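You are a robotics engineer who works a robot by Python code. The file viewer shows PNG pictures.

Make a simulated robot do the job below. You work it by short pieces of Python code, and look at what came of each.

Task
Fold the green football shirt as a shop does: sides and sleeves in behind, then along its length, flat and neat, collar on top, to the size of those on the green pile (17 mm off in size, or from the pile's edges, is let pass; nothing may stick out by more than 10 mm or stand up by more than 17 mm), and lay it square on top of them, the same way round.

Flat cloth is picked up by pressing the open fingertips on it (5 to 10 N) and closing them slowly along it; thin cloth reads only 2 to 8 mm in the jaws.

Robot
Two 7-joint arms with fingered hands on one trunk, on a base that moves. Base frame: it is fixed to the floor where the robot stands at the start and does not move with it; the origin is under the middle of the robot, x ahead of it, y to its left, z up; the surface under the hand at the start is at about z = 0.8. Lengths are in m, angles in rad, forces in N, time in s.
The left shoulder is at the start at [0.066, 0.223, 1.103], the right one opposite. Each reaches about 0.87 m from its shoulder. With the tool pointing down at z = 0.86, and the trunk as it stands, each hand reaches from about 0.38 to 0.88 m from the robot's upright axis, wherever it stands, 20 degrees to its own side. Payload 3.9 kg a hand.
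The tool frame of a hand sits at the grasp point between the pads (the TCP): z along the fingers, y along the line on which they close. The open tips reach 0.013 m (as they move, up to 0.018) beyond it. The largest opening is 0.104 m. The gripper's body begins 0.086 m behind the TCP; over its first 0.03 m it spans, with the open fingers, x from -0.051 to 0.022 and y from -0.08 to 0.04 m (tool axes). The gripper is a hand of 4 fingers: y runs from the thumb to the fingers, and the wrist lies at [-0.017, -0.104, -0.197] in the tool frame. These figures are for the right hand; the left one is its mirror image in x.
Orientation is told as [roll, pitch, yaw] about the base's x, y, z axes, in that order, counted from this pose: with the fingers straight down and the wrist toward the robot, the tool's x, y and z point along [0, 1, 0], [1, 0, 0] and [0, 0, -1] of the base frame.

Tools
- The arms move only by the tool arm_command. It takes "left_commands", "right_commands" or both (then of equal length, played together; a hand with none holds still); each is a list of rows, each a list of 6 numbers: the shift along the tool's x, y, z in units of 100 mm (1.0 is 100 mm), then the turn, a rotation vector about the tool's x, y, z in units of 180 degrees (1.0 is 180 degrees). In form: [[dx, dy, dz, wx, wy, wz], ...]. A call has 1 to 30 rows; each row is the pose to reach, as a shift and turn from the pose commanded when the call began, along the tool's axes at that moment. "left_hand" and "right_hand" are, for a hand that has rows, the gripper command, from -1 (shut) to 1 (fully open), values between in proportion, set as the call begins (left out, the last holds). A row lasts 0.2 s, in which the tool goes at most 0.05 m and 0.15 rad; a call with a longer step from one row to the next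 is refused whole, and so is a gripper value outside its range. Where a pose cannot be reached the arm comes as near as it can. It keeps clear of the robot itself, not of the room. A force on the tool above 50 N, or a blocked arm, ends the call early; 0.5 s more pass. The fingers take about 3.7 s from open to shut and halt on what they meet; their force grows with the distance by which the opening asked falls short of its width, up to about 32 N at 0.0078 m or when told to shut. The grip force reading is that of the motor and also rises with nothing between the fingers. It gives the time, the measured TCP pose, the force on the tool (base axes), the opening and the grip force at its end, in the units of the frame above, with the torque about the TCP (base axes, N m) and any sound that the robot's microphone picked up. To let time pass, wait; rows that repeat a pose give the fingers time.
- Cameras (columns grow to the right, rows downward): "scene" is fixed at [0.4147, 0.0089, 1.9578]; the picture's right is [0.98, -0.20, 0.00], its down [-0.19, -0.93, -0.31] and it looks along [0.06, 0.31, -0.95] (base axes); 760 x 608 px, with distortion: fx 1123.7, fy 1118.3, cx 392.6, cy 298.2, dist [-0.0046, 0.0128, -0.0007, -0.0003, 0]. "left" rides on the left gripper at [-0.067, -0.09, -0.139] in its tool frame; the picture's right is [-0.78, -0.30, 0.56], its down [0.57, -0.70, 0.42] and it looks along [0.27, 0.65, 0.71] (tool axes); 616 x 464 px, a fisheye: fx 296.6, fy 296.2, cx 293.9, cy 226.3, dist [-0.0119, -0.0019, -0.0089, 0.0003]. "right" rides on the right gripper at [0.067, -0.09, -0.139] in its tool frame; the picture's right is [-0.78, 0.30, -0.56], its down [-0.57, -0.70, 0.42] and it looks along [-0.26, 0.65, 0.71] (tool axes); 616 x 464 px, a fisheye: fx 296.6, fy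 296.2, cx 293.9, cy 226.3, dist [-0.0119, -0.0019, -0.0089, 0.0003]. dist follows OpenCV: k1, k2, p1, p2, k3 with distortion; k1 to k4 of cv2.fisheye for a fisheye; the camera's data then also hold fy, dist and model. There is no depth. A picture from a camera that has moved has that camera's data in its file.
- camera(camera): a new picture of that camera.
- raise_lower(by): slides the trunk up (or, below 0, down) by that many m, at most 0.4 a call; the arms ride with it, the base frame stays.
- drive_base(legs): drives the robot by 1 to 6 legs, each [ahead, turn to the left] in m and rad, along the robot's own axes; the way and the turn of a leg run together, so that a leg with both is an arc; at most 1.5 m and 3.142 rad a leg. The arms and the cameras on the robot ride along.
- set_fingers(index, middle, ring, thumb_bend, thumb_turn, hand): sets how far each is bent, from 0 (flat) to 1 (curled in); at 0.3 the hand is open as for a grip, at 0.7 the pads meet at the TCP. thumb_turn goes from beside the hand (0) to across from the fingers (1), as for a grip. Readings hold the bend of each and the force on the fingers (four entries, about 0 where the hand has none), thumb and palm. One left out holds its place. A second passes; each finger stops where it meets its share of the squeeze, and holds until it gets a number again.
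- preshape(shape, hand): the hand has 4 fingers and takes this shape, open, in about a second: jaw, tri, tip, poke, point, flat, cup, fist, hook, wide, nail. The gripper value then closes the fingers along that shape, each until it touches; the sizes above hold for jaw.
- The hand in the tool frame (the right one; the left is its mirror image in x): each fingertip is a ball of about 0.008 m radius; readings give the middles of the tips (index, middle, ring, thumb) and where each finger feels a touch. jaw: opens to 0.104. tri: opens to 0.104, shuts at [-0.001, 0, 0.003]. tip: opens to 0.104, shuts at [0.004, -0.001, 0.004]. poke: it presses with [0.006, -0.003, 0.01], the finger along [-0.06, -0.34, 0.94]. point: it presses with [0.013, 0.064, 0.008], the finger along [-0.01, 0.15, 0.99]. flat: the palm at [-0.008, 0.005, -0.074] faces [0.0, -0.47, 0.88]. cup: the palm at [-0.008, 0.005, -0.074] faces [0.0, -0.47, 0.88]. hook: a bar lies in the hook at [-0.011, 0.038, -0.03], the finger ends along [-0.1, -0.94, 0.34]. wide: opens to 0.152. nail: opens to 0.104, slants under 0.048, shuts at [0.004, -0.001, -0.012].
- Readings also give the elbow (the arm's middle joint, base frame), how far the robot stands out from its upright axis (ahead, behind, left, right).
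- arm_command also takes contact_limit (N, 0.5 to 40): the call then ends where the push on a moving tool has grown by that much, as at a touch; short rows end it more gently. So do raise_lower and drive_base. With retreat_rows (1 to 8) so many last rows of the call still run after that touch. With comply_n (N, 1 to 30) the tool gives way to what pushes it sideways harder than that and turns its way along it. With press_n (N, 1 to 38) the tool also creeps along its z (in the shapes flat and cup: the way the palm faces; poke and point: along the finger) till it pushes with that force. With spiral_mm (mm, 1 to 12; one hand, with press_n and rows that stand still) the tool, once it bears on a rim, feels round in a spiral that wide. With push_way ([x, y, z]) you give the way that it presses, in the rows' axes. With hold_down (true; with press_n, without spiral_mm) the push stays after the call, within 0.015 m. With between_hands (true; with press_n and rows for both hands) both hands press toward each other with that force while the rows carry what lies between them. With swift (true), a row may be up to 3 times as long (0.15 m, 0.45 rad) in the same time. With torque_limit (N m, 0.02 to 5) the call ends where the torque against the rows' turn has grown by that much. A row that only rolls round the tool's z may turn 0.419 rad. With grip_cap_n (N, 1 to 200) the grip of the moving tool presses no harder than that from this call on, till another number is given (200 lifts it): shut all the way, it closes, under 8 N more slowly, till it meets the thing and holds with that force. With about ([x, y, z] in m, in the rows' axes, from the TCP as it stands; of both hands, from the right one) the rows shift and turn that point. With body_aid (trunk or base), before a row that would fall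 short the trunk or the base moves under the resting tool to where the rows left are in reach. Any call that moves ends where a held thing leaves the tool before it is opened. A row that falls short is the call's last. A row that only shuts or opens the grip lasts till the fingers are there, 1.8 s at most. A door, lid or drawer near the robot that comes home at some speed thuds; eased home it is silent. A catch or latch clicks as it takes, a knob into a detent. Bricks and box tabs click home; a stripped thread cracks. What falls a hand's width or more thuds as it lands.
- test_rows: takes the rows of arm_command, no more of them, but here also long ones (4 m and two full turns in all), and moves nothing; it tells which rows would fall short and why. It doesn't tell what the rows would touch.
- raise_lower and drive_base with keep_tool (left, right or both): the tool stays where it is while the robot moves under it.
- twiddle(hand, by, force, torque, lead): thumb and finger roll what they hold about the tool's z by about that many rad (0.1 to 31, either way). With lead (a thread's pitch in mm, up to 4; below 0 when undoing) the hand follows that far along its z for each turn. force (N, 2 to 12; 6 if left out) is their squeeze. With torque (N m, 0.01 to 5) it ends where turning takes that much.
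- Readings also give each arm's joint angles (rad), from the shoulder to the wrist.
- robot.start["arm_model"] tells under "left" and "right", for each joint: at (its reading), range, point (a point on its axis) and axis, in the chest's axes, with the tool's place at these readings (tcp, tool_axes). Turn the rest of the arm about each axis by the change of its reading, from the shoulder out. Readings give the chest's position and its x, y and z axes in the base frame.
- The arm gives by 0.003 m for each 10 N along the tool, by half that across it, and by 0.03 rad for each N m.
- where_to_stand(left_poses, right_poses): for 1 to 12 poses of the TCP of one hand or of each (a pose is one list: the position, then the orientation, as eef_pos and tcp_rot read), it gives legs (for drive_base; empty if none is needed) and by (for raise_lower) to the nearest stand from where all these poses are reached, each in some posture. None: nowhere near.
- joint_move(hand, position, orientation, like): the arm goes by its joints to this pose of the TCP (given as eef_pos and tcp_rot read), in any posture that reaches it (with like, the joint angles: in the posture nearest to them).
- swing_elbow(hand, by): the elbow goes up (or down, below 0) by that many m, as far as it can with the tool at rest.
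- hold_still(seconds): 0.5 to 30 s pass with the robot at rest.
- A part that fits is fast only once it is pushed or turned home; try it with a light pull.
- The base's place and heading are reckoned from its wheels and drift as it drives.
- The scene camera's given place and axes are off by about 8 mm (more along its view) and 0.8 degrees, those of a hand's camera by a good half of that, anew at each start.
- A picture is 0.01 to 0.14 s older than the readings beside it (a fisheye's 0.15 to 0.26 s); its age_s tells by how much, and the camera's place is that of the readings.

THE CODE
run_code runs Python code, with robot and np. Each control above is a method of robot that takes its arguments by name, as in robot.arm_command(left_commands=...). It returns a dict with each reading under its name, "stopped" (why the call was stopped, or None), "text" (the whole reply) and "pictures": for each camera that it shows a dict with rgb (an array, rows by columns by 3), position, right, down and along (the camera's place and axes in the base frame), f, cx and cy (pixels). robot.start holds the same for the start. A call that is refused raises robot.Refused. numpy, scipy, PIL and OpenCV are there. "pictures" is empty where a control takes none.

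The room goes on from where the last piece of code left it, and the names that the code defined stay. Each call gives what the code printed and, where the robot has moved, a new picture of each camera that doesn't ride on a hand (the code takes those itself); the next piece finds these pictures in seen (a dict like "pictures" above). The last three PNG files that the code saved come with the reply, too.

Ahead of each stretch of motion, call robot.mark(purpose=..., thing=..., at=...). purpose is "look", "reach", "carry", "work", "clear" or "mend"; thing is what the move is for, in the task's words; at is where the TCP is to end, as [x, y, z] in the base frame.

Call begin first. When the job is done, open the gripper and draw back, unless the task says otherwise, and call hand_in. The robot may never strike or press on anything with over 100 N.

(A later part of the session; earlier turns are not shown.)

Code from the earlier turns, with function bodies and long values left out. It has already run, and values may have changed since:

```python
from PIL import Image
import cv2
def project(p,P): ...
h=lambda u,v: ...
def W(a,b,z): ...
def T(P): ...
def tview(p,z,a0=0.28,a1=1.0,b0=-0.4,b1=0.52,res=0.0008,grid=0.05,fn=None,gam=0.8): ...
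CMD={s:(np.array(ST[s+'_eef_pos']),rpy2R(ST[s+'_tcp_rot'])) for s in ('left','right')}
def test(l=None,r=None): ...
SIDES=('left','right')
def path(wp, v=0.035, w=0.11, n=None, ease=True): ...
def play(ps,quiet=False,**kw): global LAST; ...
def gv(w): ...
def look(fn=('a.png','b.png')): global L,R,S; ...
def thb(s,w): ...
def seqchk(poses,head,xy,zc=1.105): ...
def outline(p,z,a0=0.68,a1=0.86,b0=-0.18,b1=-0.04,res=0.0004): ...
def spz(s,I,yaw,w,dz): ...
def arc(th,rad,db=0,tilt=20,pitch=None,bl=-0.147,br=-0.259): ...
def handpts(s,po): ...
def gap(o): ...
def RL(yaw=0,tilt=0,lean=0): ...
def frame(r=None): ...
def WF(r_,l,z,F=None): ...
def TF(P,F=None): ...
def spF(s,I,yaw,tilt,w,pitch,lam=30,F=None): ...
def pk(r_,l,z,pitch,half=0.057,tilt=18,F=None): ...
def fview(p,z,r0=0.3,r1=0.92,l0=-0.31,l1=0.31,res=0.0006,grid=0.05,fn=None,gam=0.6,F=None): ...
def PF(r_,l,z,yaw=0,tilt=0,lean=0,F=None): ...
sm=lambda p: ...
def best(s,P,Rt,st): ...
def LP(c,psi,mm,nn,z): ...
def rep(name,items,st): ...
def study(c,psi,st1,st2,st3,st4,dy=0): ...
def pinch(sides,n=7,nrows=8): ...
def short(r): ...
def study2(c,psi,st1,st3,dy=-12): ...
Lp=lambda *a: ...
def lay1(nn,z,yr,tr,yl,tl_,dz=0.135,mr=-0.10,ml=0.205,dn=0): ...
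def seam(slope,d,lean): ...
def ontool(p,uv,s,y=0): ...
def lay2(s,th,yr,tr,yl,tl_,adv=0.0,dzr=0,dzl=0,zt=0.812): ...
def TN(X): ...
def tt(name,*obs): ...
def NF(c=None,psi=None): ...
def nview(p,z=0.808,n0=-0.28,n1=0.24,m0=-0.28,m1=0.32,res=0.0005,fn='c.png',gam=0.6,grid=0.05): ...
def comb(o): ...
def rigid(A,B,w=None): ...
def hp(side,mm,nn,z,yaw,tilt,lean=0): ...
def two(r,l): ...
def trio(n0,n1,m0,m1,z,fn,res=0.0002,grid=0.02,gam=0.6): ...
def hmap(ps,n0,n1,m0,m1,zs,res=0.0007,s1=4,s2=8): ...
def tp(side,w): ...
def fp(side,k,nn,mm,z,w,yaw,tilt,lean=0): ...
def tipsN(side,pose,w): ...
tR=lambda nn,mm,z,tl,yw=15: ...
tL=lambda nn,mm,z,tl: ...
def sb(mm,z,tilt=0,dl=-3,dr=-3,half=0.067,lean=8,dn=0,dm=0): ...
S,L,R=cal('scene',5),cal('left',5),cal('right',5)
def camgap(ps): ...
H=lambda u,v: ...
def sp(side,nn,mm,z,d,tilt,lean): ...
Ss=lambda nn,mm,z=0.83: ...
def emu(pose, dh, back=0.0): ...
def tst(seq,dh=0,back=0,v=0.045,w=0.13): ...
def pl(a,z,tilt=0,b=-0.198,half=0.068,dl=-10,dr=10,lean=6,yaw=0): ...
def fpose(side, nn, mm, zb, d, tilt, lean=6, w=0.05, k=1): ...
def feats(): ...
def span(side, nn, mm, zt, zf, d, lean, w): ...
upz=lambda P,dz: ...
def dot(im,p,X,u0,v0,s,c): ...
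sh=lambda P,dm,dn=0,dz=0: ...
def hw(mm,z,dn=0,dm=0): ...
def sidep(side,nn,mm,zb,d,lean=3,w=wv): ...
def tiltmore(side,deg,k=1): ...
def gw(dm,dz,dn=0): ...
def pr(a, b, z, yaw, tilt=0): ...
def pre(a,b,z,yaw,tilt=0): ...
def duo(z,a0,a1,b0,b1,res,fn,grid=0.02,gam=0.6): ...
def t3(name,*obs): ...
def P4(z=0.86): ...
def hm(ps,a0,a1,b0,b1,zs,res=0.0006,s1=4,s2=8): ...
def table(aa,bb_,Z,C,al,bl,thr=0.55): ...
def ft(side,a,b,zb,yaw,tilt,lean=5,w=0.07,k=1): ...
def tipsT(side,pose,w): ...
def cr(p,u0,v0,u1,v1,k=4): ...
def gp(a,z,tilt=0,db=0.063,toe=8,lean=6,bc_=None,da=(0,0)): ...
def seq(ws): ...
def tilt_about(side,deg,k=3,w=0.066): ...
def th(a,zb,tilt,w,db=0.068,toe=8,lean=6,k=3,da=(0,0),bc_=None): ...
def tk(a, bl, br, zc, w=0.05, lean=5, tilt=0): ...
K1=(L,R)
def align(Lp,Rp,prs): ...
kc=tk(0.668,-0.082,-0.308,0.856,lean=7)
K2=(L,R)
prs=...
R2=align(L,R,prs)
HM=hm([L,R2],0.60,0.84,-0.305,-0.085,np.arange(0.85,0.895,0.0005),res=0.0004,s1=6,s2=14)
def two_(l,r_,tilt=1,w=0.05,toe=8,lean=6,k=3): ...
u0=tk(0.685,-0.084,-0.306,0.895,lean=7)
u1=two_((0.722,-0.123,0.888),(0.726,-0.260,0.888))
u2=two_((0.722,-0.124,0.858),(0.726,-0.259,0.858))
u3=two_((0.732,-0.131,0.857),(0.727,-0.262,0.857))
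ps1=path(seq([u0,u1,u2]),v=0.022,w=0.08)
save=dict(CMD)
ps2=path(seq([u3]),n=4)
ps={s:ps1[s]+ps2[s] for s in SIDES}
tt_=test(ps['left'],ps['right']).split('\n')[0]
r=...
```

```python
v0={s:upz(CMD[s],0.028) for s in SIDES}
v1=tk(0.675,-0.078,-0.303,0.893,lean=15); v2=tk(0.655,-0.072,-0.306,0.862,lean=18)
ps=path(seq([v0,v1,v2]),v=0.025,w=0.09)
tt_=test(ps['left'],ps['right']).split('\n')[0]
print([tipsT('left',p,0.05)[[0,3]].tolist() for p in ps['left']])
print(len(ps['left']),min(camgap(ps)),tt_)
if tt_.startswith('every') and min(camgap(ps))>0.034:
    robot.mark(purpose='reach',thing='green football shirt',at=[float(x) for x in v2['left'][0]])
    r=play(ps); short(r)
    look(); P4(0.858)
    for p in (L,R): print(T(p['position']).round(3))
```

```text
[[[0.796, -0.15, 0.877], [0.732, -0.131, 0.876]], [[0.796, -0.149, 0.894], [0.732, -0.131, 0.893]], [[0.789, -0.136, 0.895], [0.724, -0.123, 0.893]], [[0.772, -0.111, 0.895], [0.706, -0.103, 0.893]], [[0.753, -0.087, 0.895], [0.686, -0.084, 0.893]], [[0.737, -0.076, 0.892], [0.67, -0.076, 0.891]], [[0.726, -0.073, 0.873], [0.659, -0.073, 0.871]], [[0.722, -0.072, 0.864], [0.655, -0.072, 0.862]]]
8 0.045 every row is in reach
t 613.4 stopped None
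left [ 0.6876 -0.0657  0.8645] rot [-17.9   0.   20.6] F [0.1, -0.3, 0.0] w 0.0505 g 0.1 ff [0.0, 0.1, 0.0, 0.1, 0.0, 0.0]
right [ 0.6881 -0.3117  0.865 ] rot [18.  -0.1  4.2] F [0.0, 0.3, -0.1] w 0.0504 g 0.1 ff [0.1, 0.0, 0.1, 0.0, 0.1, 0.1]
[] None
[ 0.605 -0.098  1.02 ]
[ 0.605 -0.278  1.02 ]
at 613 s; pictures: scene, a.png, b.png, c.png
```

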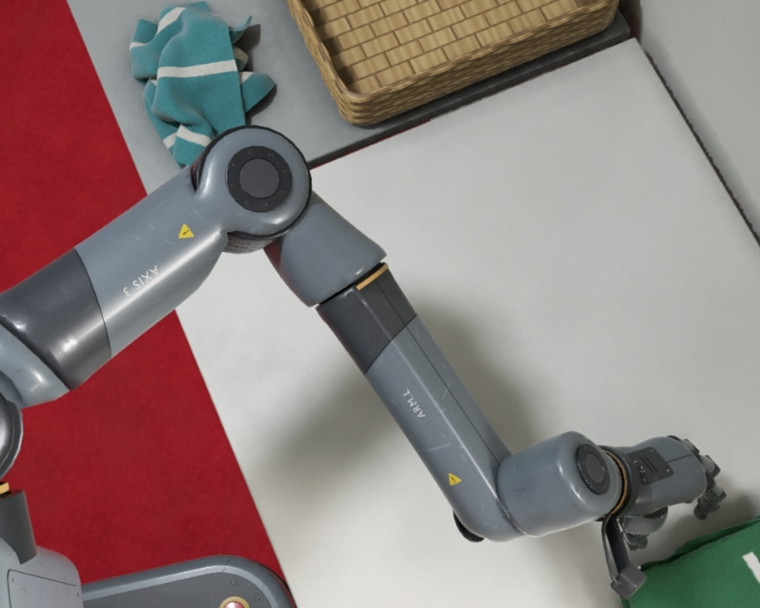

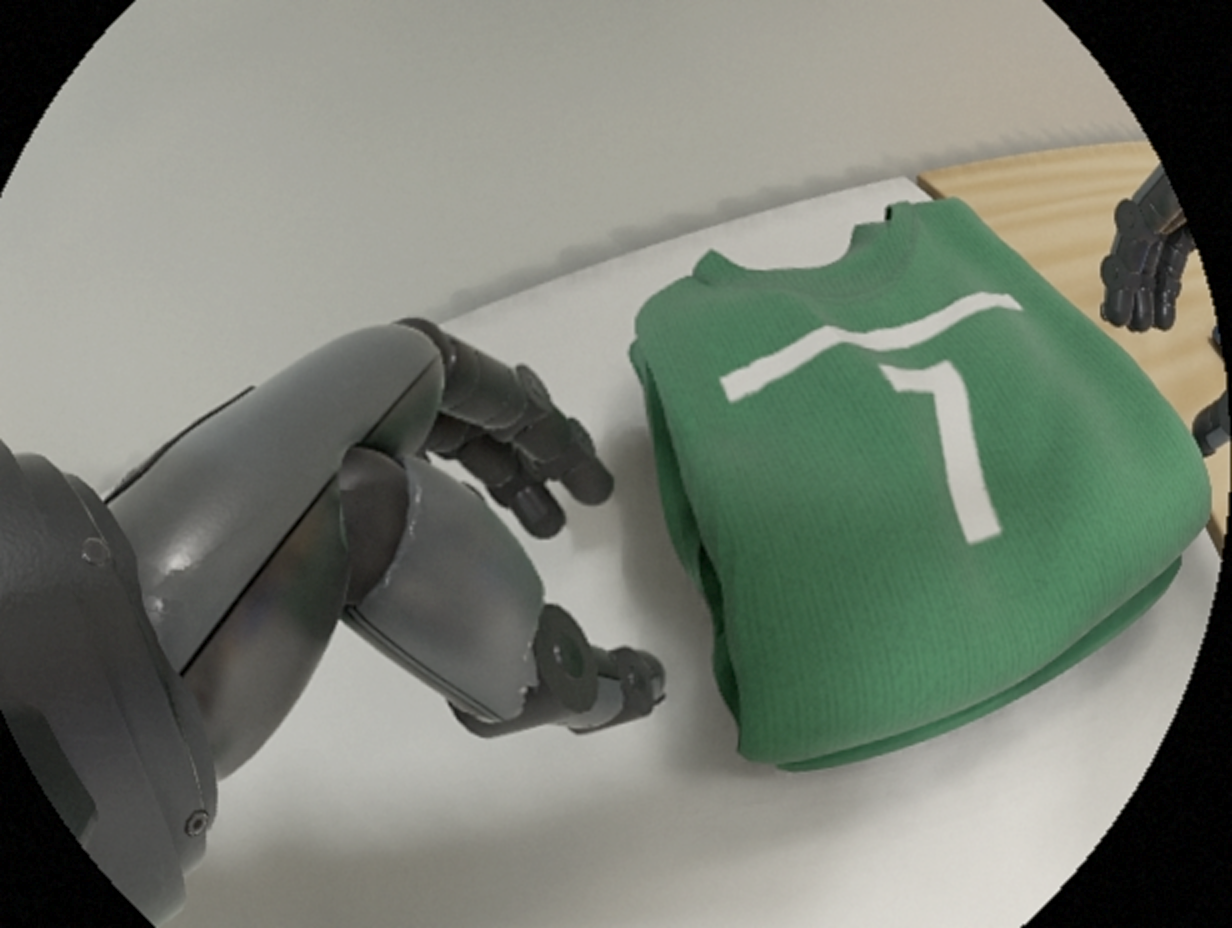

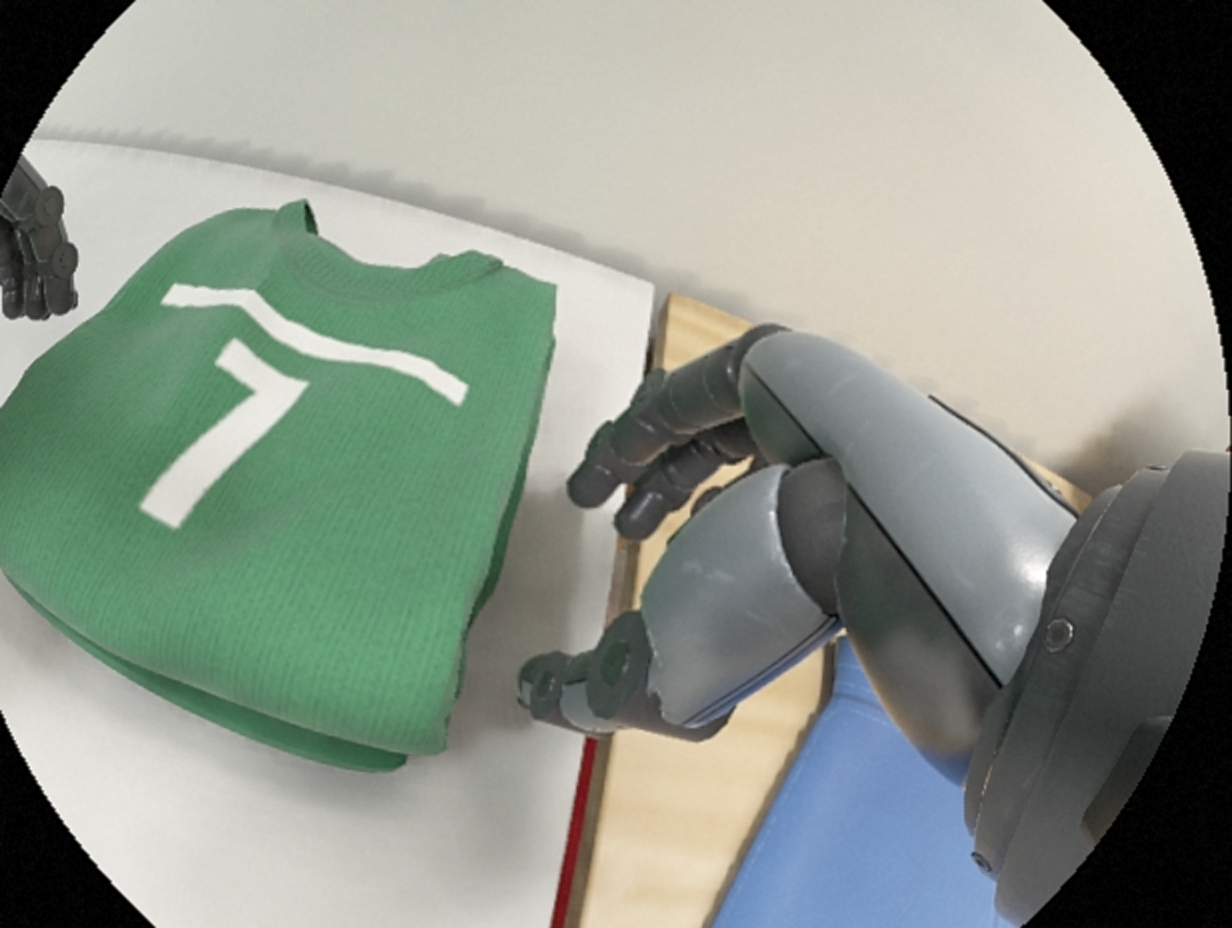

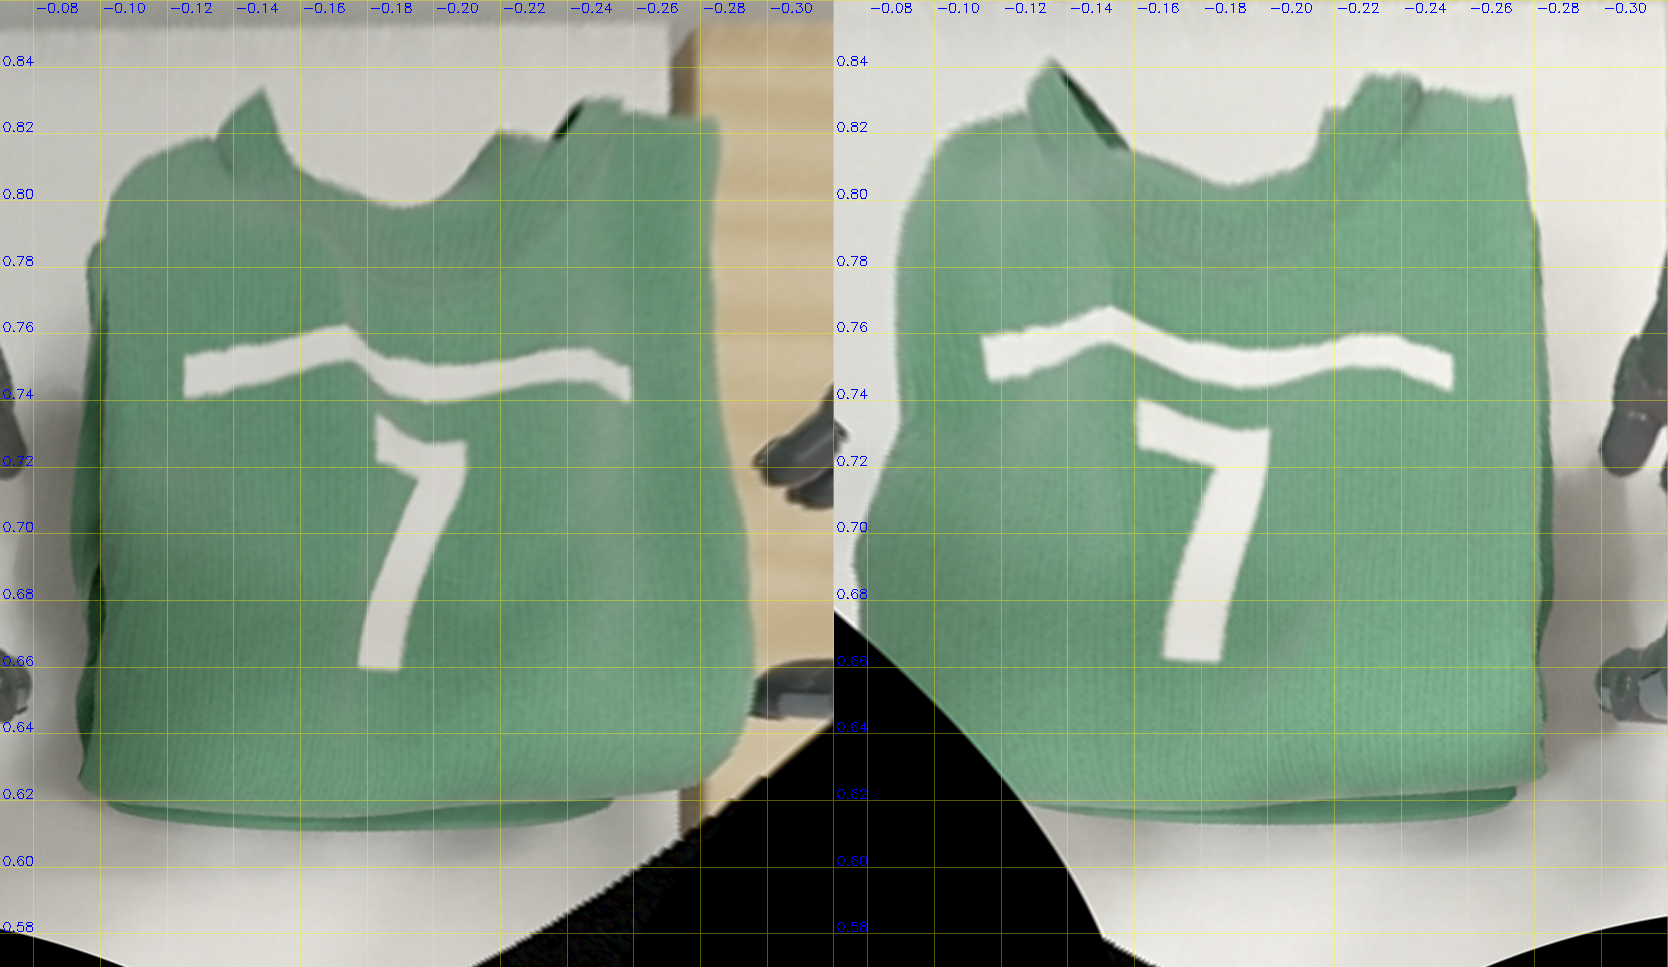

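```python
K3=(L,R)
def row_(ps,z,a0,a1,b0,b1,res): return np.hstack([np.asarray(tview(p,z,a0,a1,b0,b1,res,0.02,None,0.55)) for p in ps])
ims=[row_(K,0.83,0.585,0.66,-0.345,-0.07,0.00033) for K in (K1,K2,K3)]
Image.fromarray(np.vstack(ims)).save('c.png')
for K in (K1,K2,K3): print([T(p['position']).round(3) for p in K])
Image.fromarray(cr(L,300,150,480,400,5)).save('a.png')
Image.fromarray(cr(R,120,130,300,400,5)).save('b.png')
```

```text
[array([ 0.596, -0.146,  1.004]), array([ 0.595, -0.248,  1.003])]
[array([ 0.622, -0.136,  1.008]), array([ 0.622, -0.249,  1.006])]
[array([ 0.605, -0.098,  1.02 ]), array([ 0.605, -0.278,  1.02 ])]
at 613 s; pictures: c.png, a.png, b.png
```

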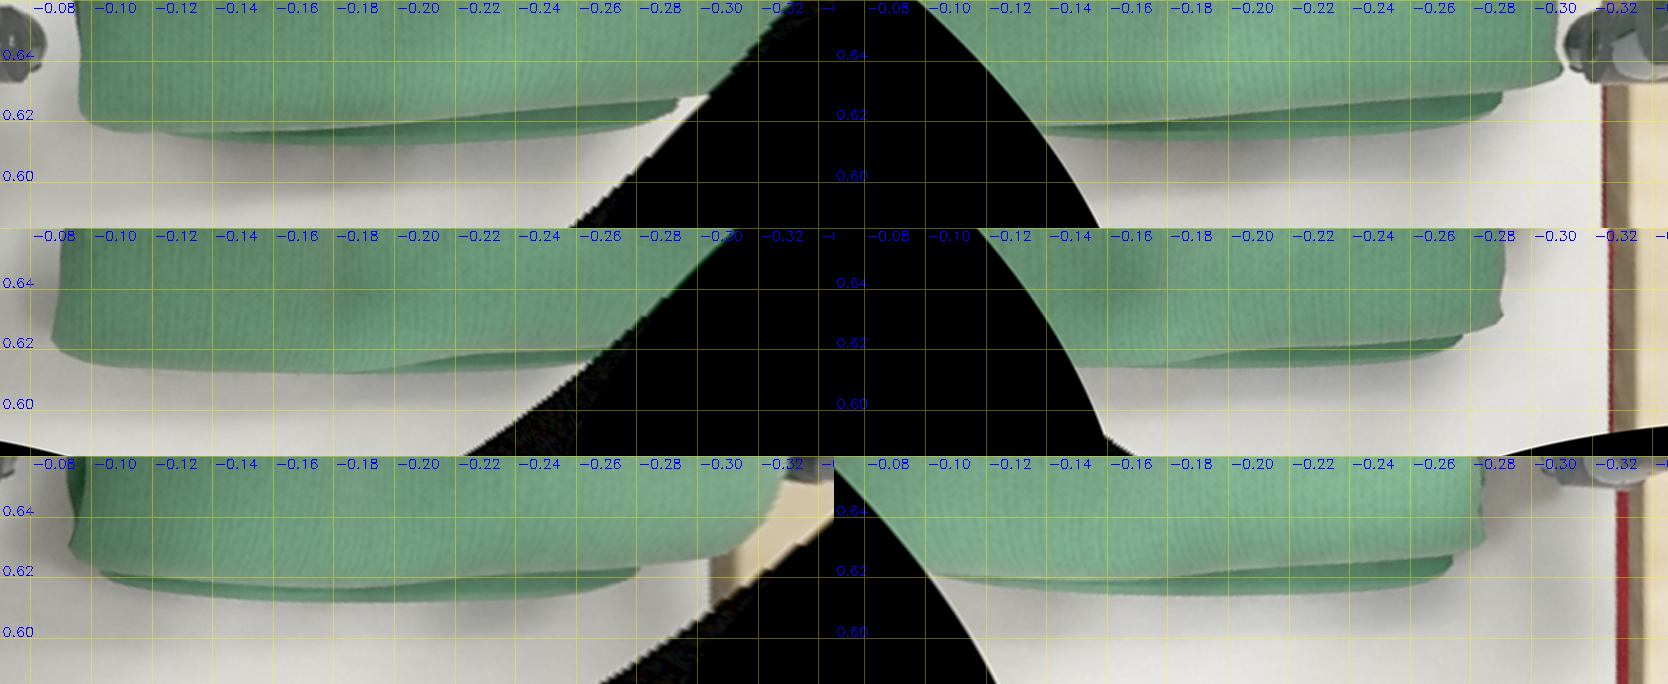

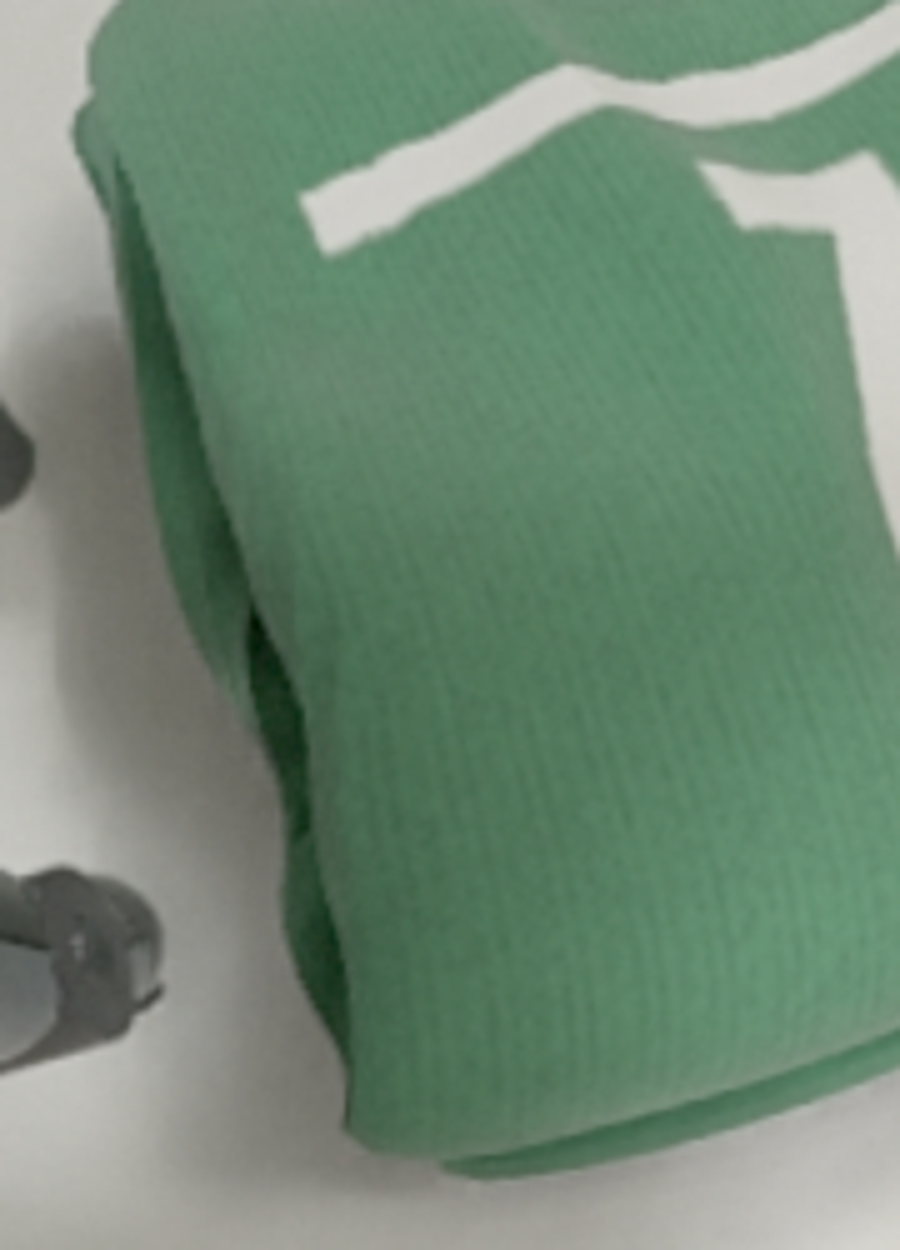

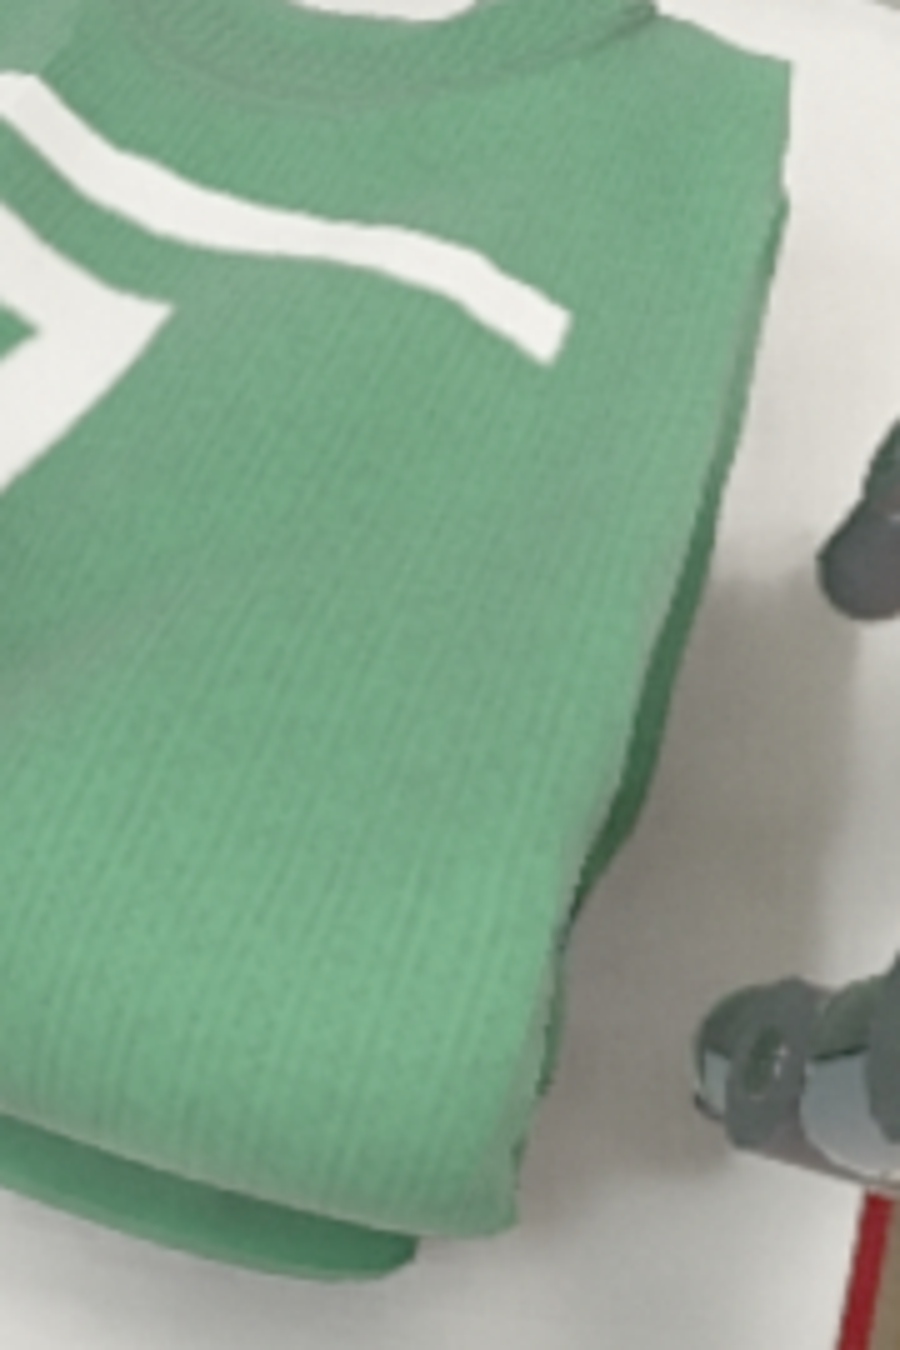

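```python
def nearsil(p,z,bs,a0=0.595,a1=0.645):
    aa=np.arange(a0,a1,0.0001); out=[]
    rgb=p['rgb'].astype(np.float32); gr=(rgb[...,1]-rgb[...,0])/(rgb[...,1]+rgb[...,0]+10)
    for b in bs:
        P=np.array([W(a,b,z) for a in aa]); uv=project(p,P).astype(np.float32)
        v=cv2.remap(gr,uv[None,:,0],uv[None,:,1],cv2.INTER_LINEAR)[0]
        i=np.argmax(v>0.14); out.append(aa[i] if v.max()>0.14 else np.nan)
    return np.array(out)
bs=np.arange(-0.095,-0.30,-0.005)
print('b    ',' '.join('%4d'%round(b*1000) for b in bs))
for n,K in (('K1',K1),('K2',K2),('K3',K3)):
    for s,p in zip('LR',K): print(n,s,' '.join('   .' if np.isnan(x) else '%4.1f'%((x-0.6)*1000) for x in nearsil(p,0.828,bs)))
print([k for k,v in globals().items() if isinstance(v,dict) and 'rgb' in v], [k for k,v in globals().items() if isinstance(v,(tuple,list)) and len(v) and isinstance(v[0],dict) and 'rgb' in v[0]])
```

```text
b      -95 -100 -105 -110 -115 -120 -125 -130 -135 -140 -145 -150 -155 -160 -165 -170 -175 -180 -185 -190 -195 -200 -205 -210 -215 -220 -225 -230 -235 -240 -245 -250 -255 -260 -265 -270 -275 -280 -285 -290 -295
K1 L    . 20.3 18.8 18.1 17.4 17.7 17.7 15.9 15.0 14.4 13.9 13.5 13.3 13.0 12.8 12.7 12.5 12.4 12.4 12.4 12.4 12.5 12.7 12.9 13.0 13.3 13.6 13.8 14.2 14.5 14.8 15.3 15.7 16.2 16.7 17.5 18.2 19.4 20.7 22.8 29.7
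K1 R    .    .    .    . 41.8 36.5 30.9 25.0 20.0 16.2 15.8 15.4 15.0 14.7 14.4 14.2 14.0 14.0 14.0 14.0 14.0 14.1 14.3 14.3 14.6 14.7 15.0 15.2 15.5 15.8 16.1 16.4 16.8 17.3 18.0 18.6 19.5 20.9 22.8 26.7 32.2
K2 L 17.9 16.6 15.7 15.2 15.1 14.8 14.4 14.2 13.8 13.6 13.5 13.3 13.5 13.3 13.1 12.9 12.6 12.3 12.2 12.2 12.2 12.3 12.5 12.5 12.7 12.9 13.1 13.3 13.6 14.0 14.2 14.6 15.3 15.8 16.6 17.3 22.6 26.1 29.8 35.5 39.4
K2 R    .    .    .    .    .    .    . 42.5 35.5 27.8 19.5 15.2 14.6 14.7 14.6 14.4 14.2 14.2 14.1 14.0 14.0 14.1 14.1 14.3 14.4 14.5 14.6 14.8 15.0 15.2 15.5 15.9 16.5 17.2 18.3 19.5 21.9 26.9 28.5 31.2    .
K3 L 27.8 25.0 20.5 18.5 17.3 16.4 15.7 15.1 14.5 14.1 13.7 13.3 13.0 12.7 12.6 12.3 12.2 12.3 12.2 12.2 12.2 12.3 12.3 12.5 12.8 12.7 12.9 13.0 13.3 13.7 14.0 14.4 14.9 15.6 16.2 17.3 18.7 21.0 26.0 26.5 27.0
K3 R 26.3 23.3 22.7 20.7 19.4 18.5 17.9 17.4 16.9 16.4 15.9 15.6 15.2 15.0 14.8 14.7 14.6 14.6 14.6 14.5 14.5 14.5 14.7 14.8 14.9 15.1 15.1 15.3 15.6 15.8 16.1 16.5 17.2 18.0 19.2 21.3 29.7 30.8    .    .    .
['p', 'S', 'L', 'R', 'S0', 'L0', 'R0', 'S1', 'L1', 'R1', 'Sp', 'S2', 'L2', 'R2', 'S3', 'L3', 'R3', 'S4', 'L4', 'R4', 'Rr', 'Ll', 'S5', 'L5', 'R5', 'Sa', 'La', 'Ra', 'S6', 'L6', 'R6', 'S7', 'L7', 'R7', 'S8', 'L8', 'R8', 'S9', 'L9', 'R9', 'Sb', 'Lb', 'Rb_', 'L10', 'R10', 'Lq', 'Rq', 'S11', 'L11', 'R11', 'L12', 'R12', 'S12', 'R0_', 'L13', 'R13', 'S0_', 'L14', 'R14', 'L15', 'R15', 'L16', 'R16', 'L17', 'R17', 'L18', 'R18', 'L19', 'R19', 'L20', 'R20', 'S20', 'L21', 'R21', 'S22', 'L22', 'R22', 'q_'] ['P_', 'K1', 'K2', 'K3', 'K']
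at 613 s; pictures: none, as the robot has not moved
```

```python
def tk2(a,bl,br,zl,zr,w=0.046,lean=10):
    return {'left':tk(a,bl,br,zl,w,lean)['left'],'right':tk(a,bl,br,zr,w,lean)['right']}
ka=tk2(0.642,-0.077,-0.300,0.854,0.857); kb=tk2(0.642,-0.110,-0.274,0.8545,0.8575)
ps1=path(seq([ka]),n=4)
save=dict(CMD); CMD.update(ka); ps2=path(seq([kb]),n=8); CMD.update(save)
ps={s:ps1[s]+ps2[s] for s in SIDES}
for s in SIDES: print(tipsT(s,kb[s],0.046))
tt_=test(ps['left'],ps['right']).split('\n')[0]
print(len(ps['left']),min(camgap(ps)),tt_)
if tt_.startswith('every') and min(camgap(ps))>0.034:
    robot.mark(purpose='work',thing='green football shirt',at=[float(x) for x in kb['left'][0]])
    r=play(ps,left_hand=gv(0.046),right_hand=gv(0.046)); short(r)
    look(); P4(0.858)
```

```text
[[ 0.705 -0.11   0.855]
 [ 0.702 -0.09   0.851]
 [ 0.699 -0.069  0.851]
 [ 0.642 -0.11   0.854]]
[[ 0.705 -0.274  0.858]
 [ 0.702 -0.294  0.854]
 [ 0.699 -0.315  0.854]
 [ 0.642 -0.274  0.858]]
12 0.065 every row is in reach
t 616.9 stopped None
left [ 0.6725 -0.1037  0.8579] rot [-10.    0.1  20.7] F [0.1, 0.3, -0.1] w 0.0449 g 0.1 ff [0.0, 0.1, 0.1, 0.0, 0.1, 0.1]
right [ 0.6733 -0.2789  0.8601] rot [ 9.8 -0.1  4.2] F [0.1, 0.0, 0.0] w 0.0463 g 0.0 ff [0.1, 0.1, 0.1, 0.0, 0.0, 0.0]
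[] None
at 617 s; pictures: scene, a.png, b.png, c.png
```

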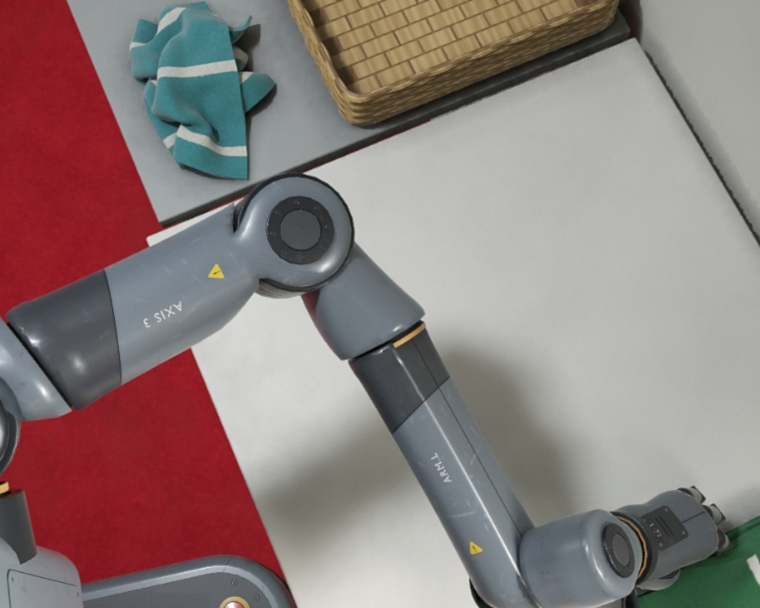

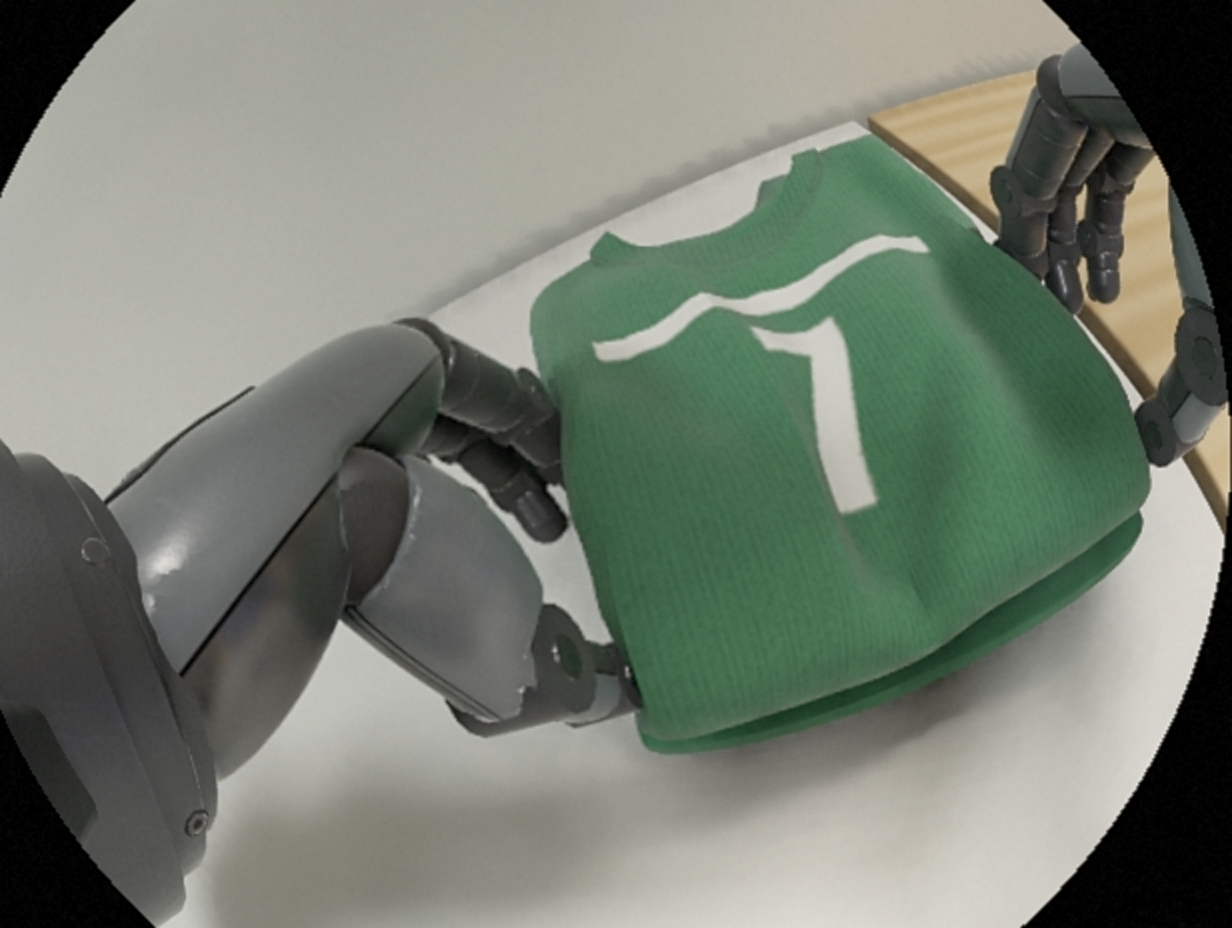

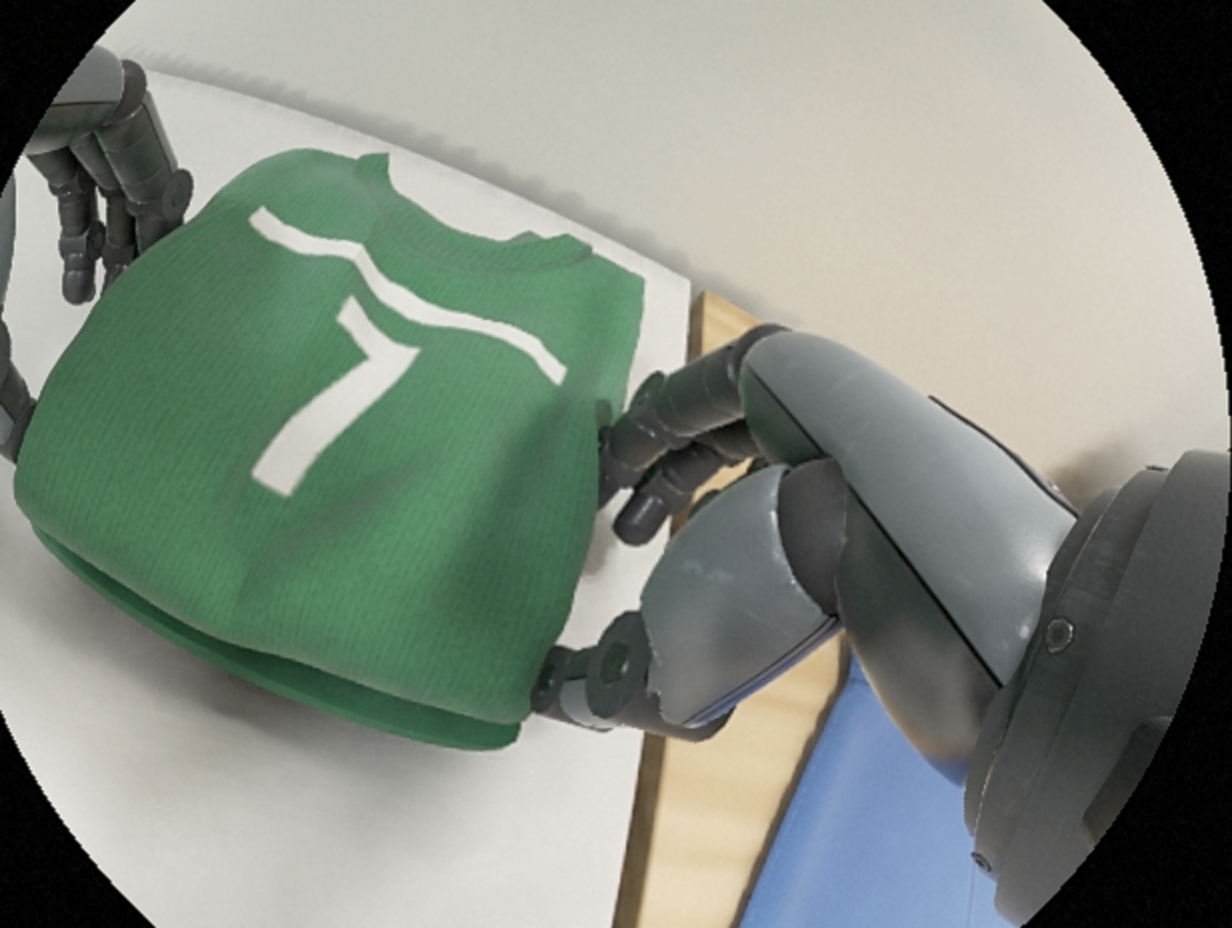

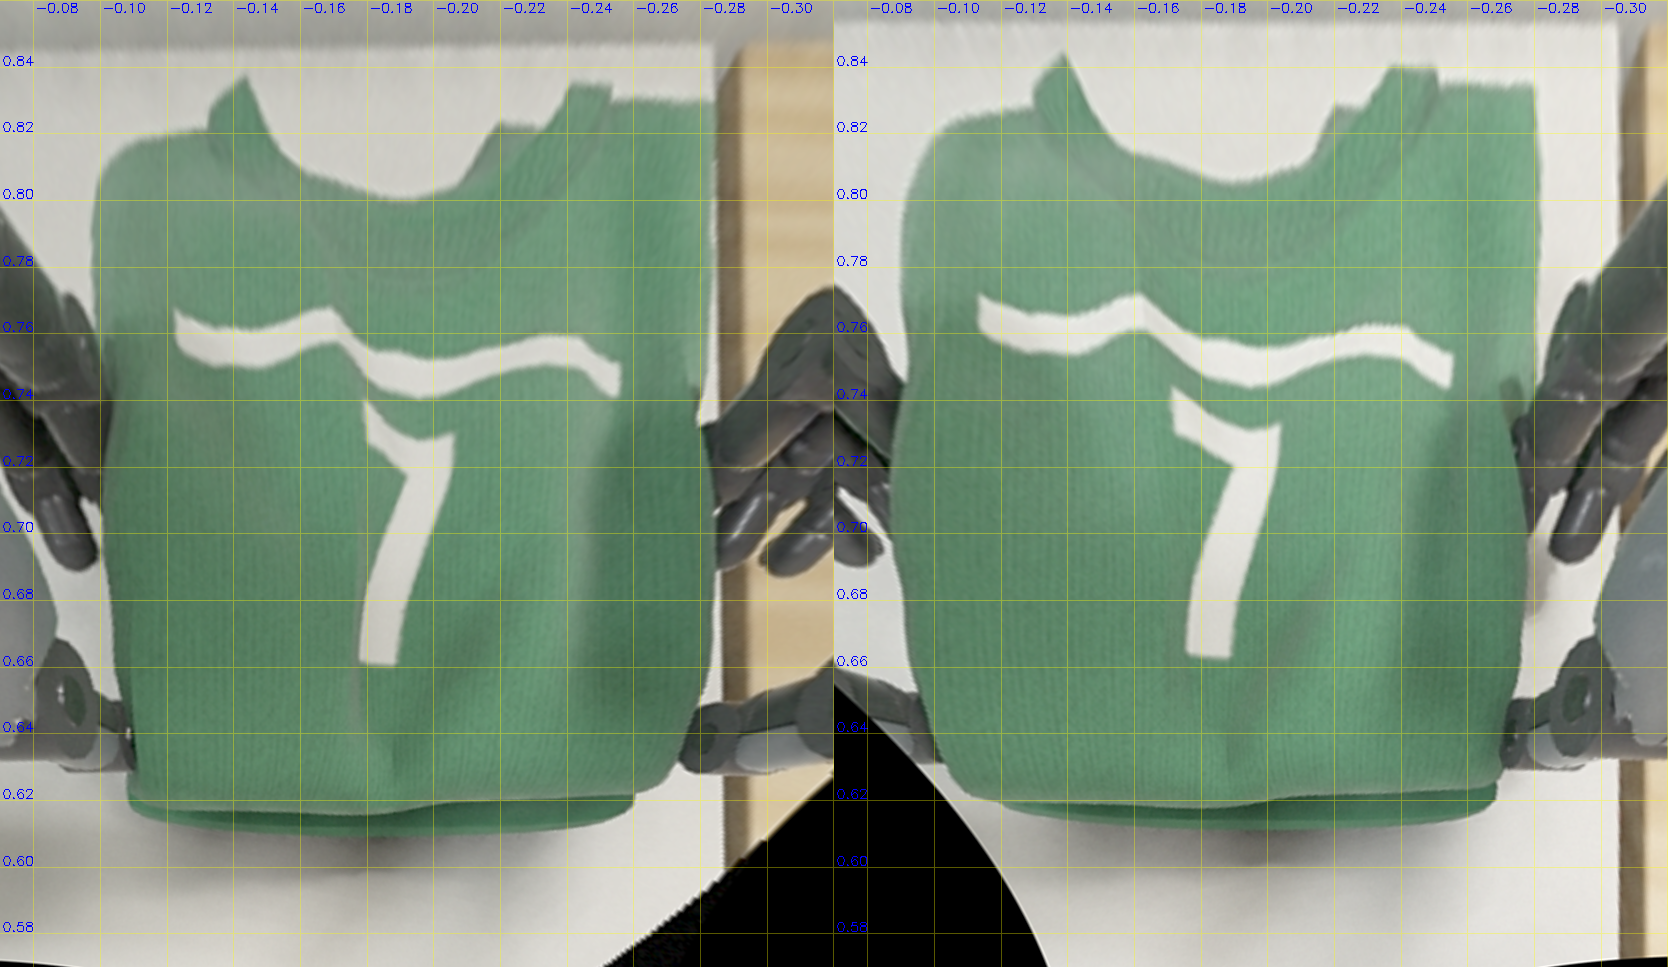

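```python
ka=tk2(0.642,-0.083,-0.297,0.856,0.859,lean=12); v2=tk(0.655,-0.072,-0.306,0.868,w=0.046,lean=18)
ps=path(seq([ka,v2]),v=0.006,w=0.05)
print(len(ps['left']))
r=play(ps); short(r)
look(); P4(0.858); K4=(L,R)
```

```text
11
t 619.6 stopped None
left [ 0.6857 -0.0655  0.8711] rot [-18.1   0.2  20.7] F [0.0, -0.2, -0.2] w 0.0449 g 0.0 ff [0.0, 0.1, 0.0, 0.0, 0.1, 0.1]
right [ 0.6864 -0.3111  0.8706] rot [17.7 -0.3  4. ] F [0.1, 0.3, -0.2] w 0.0463 g 0.0 ff [0.0, 0.0, 0.0, 0.1, 0.0, 0.0]
[] None
at 620 s; pictures: scene, a.png, b.png, c.png
```

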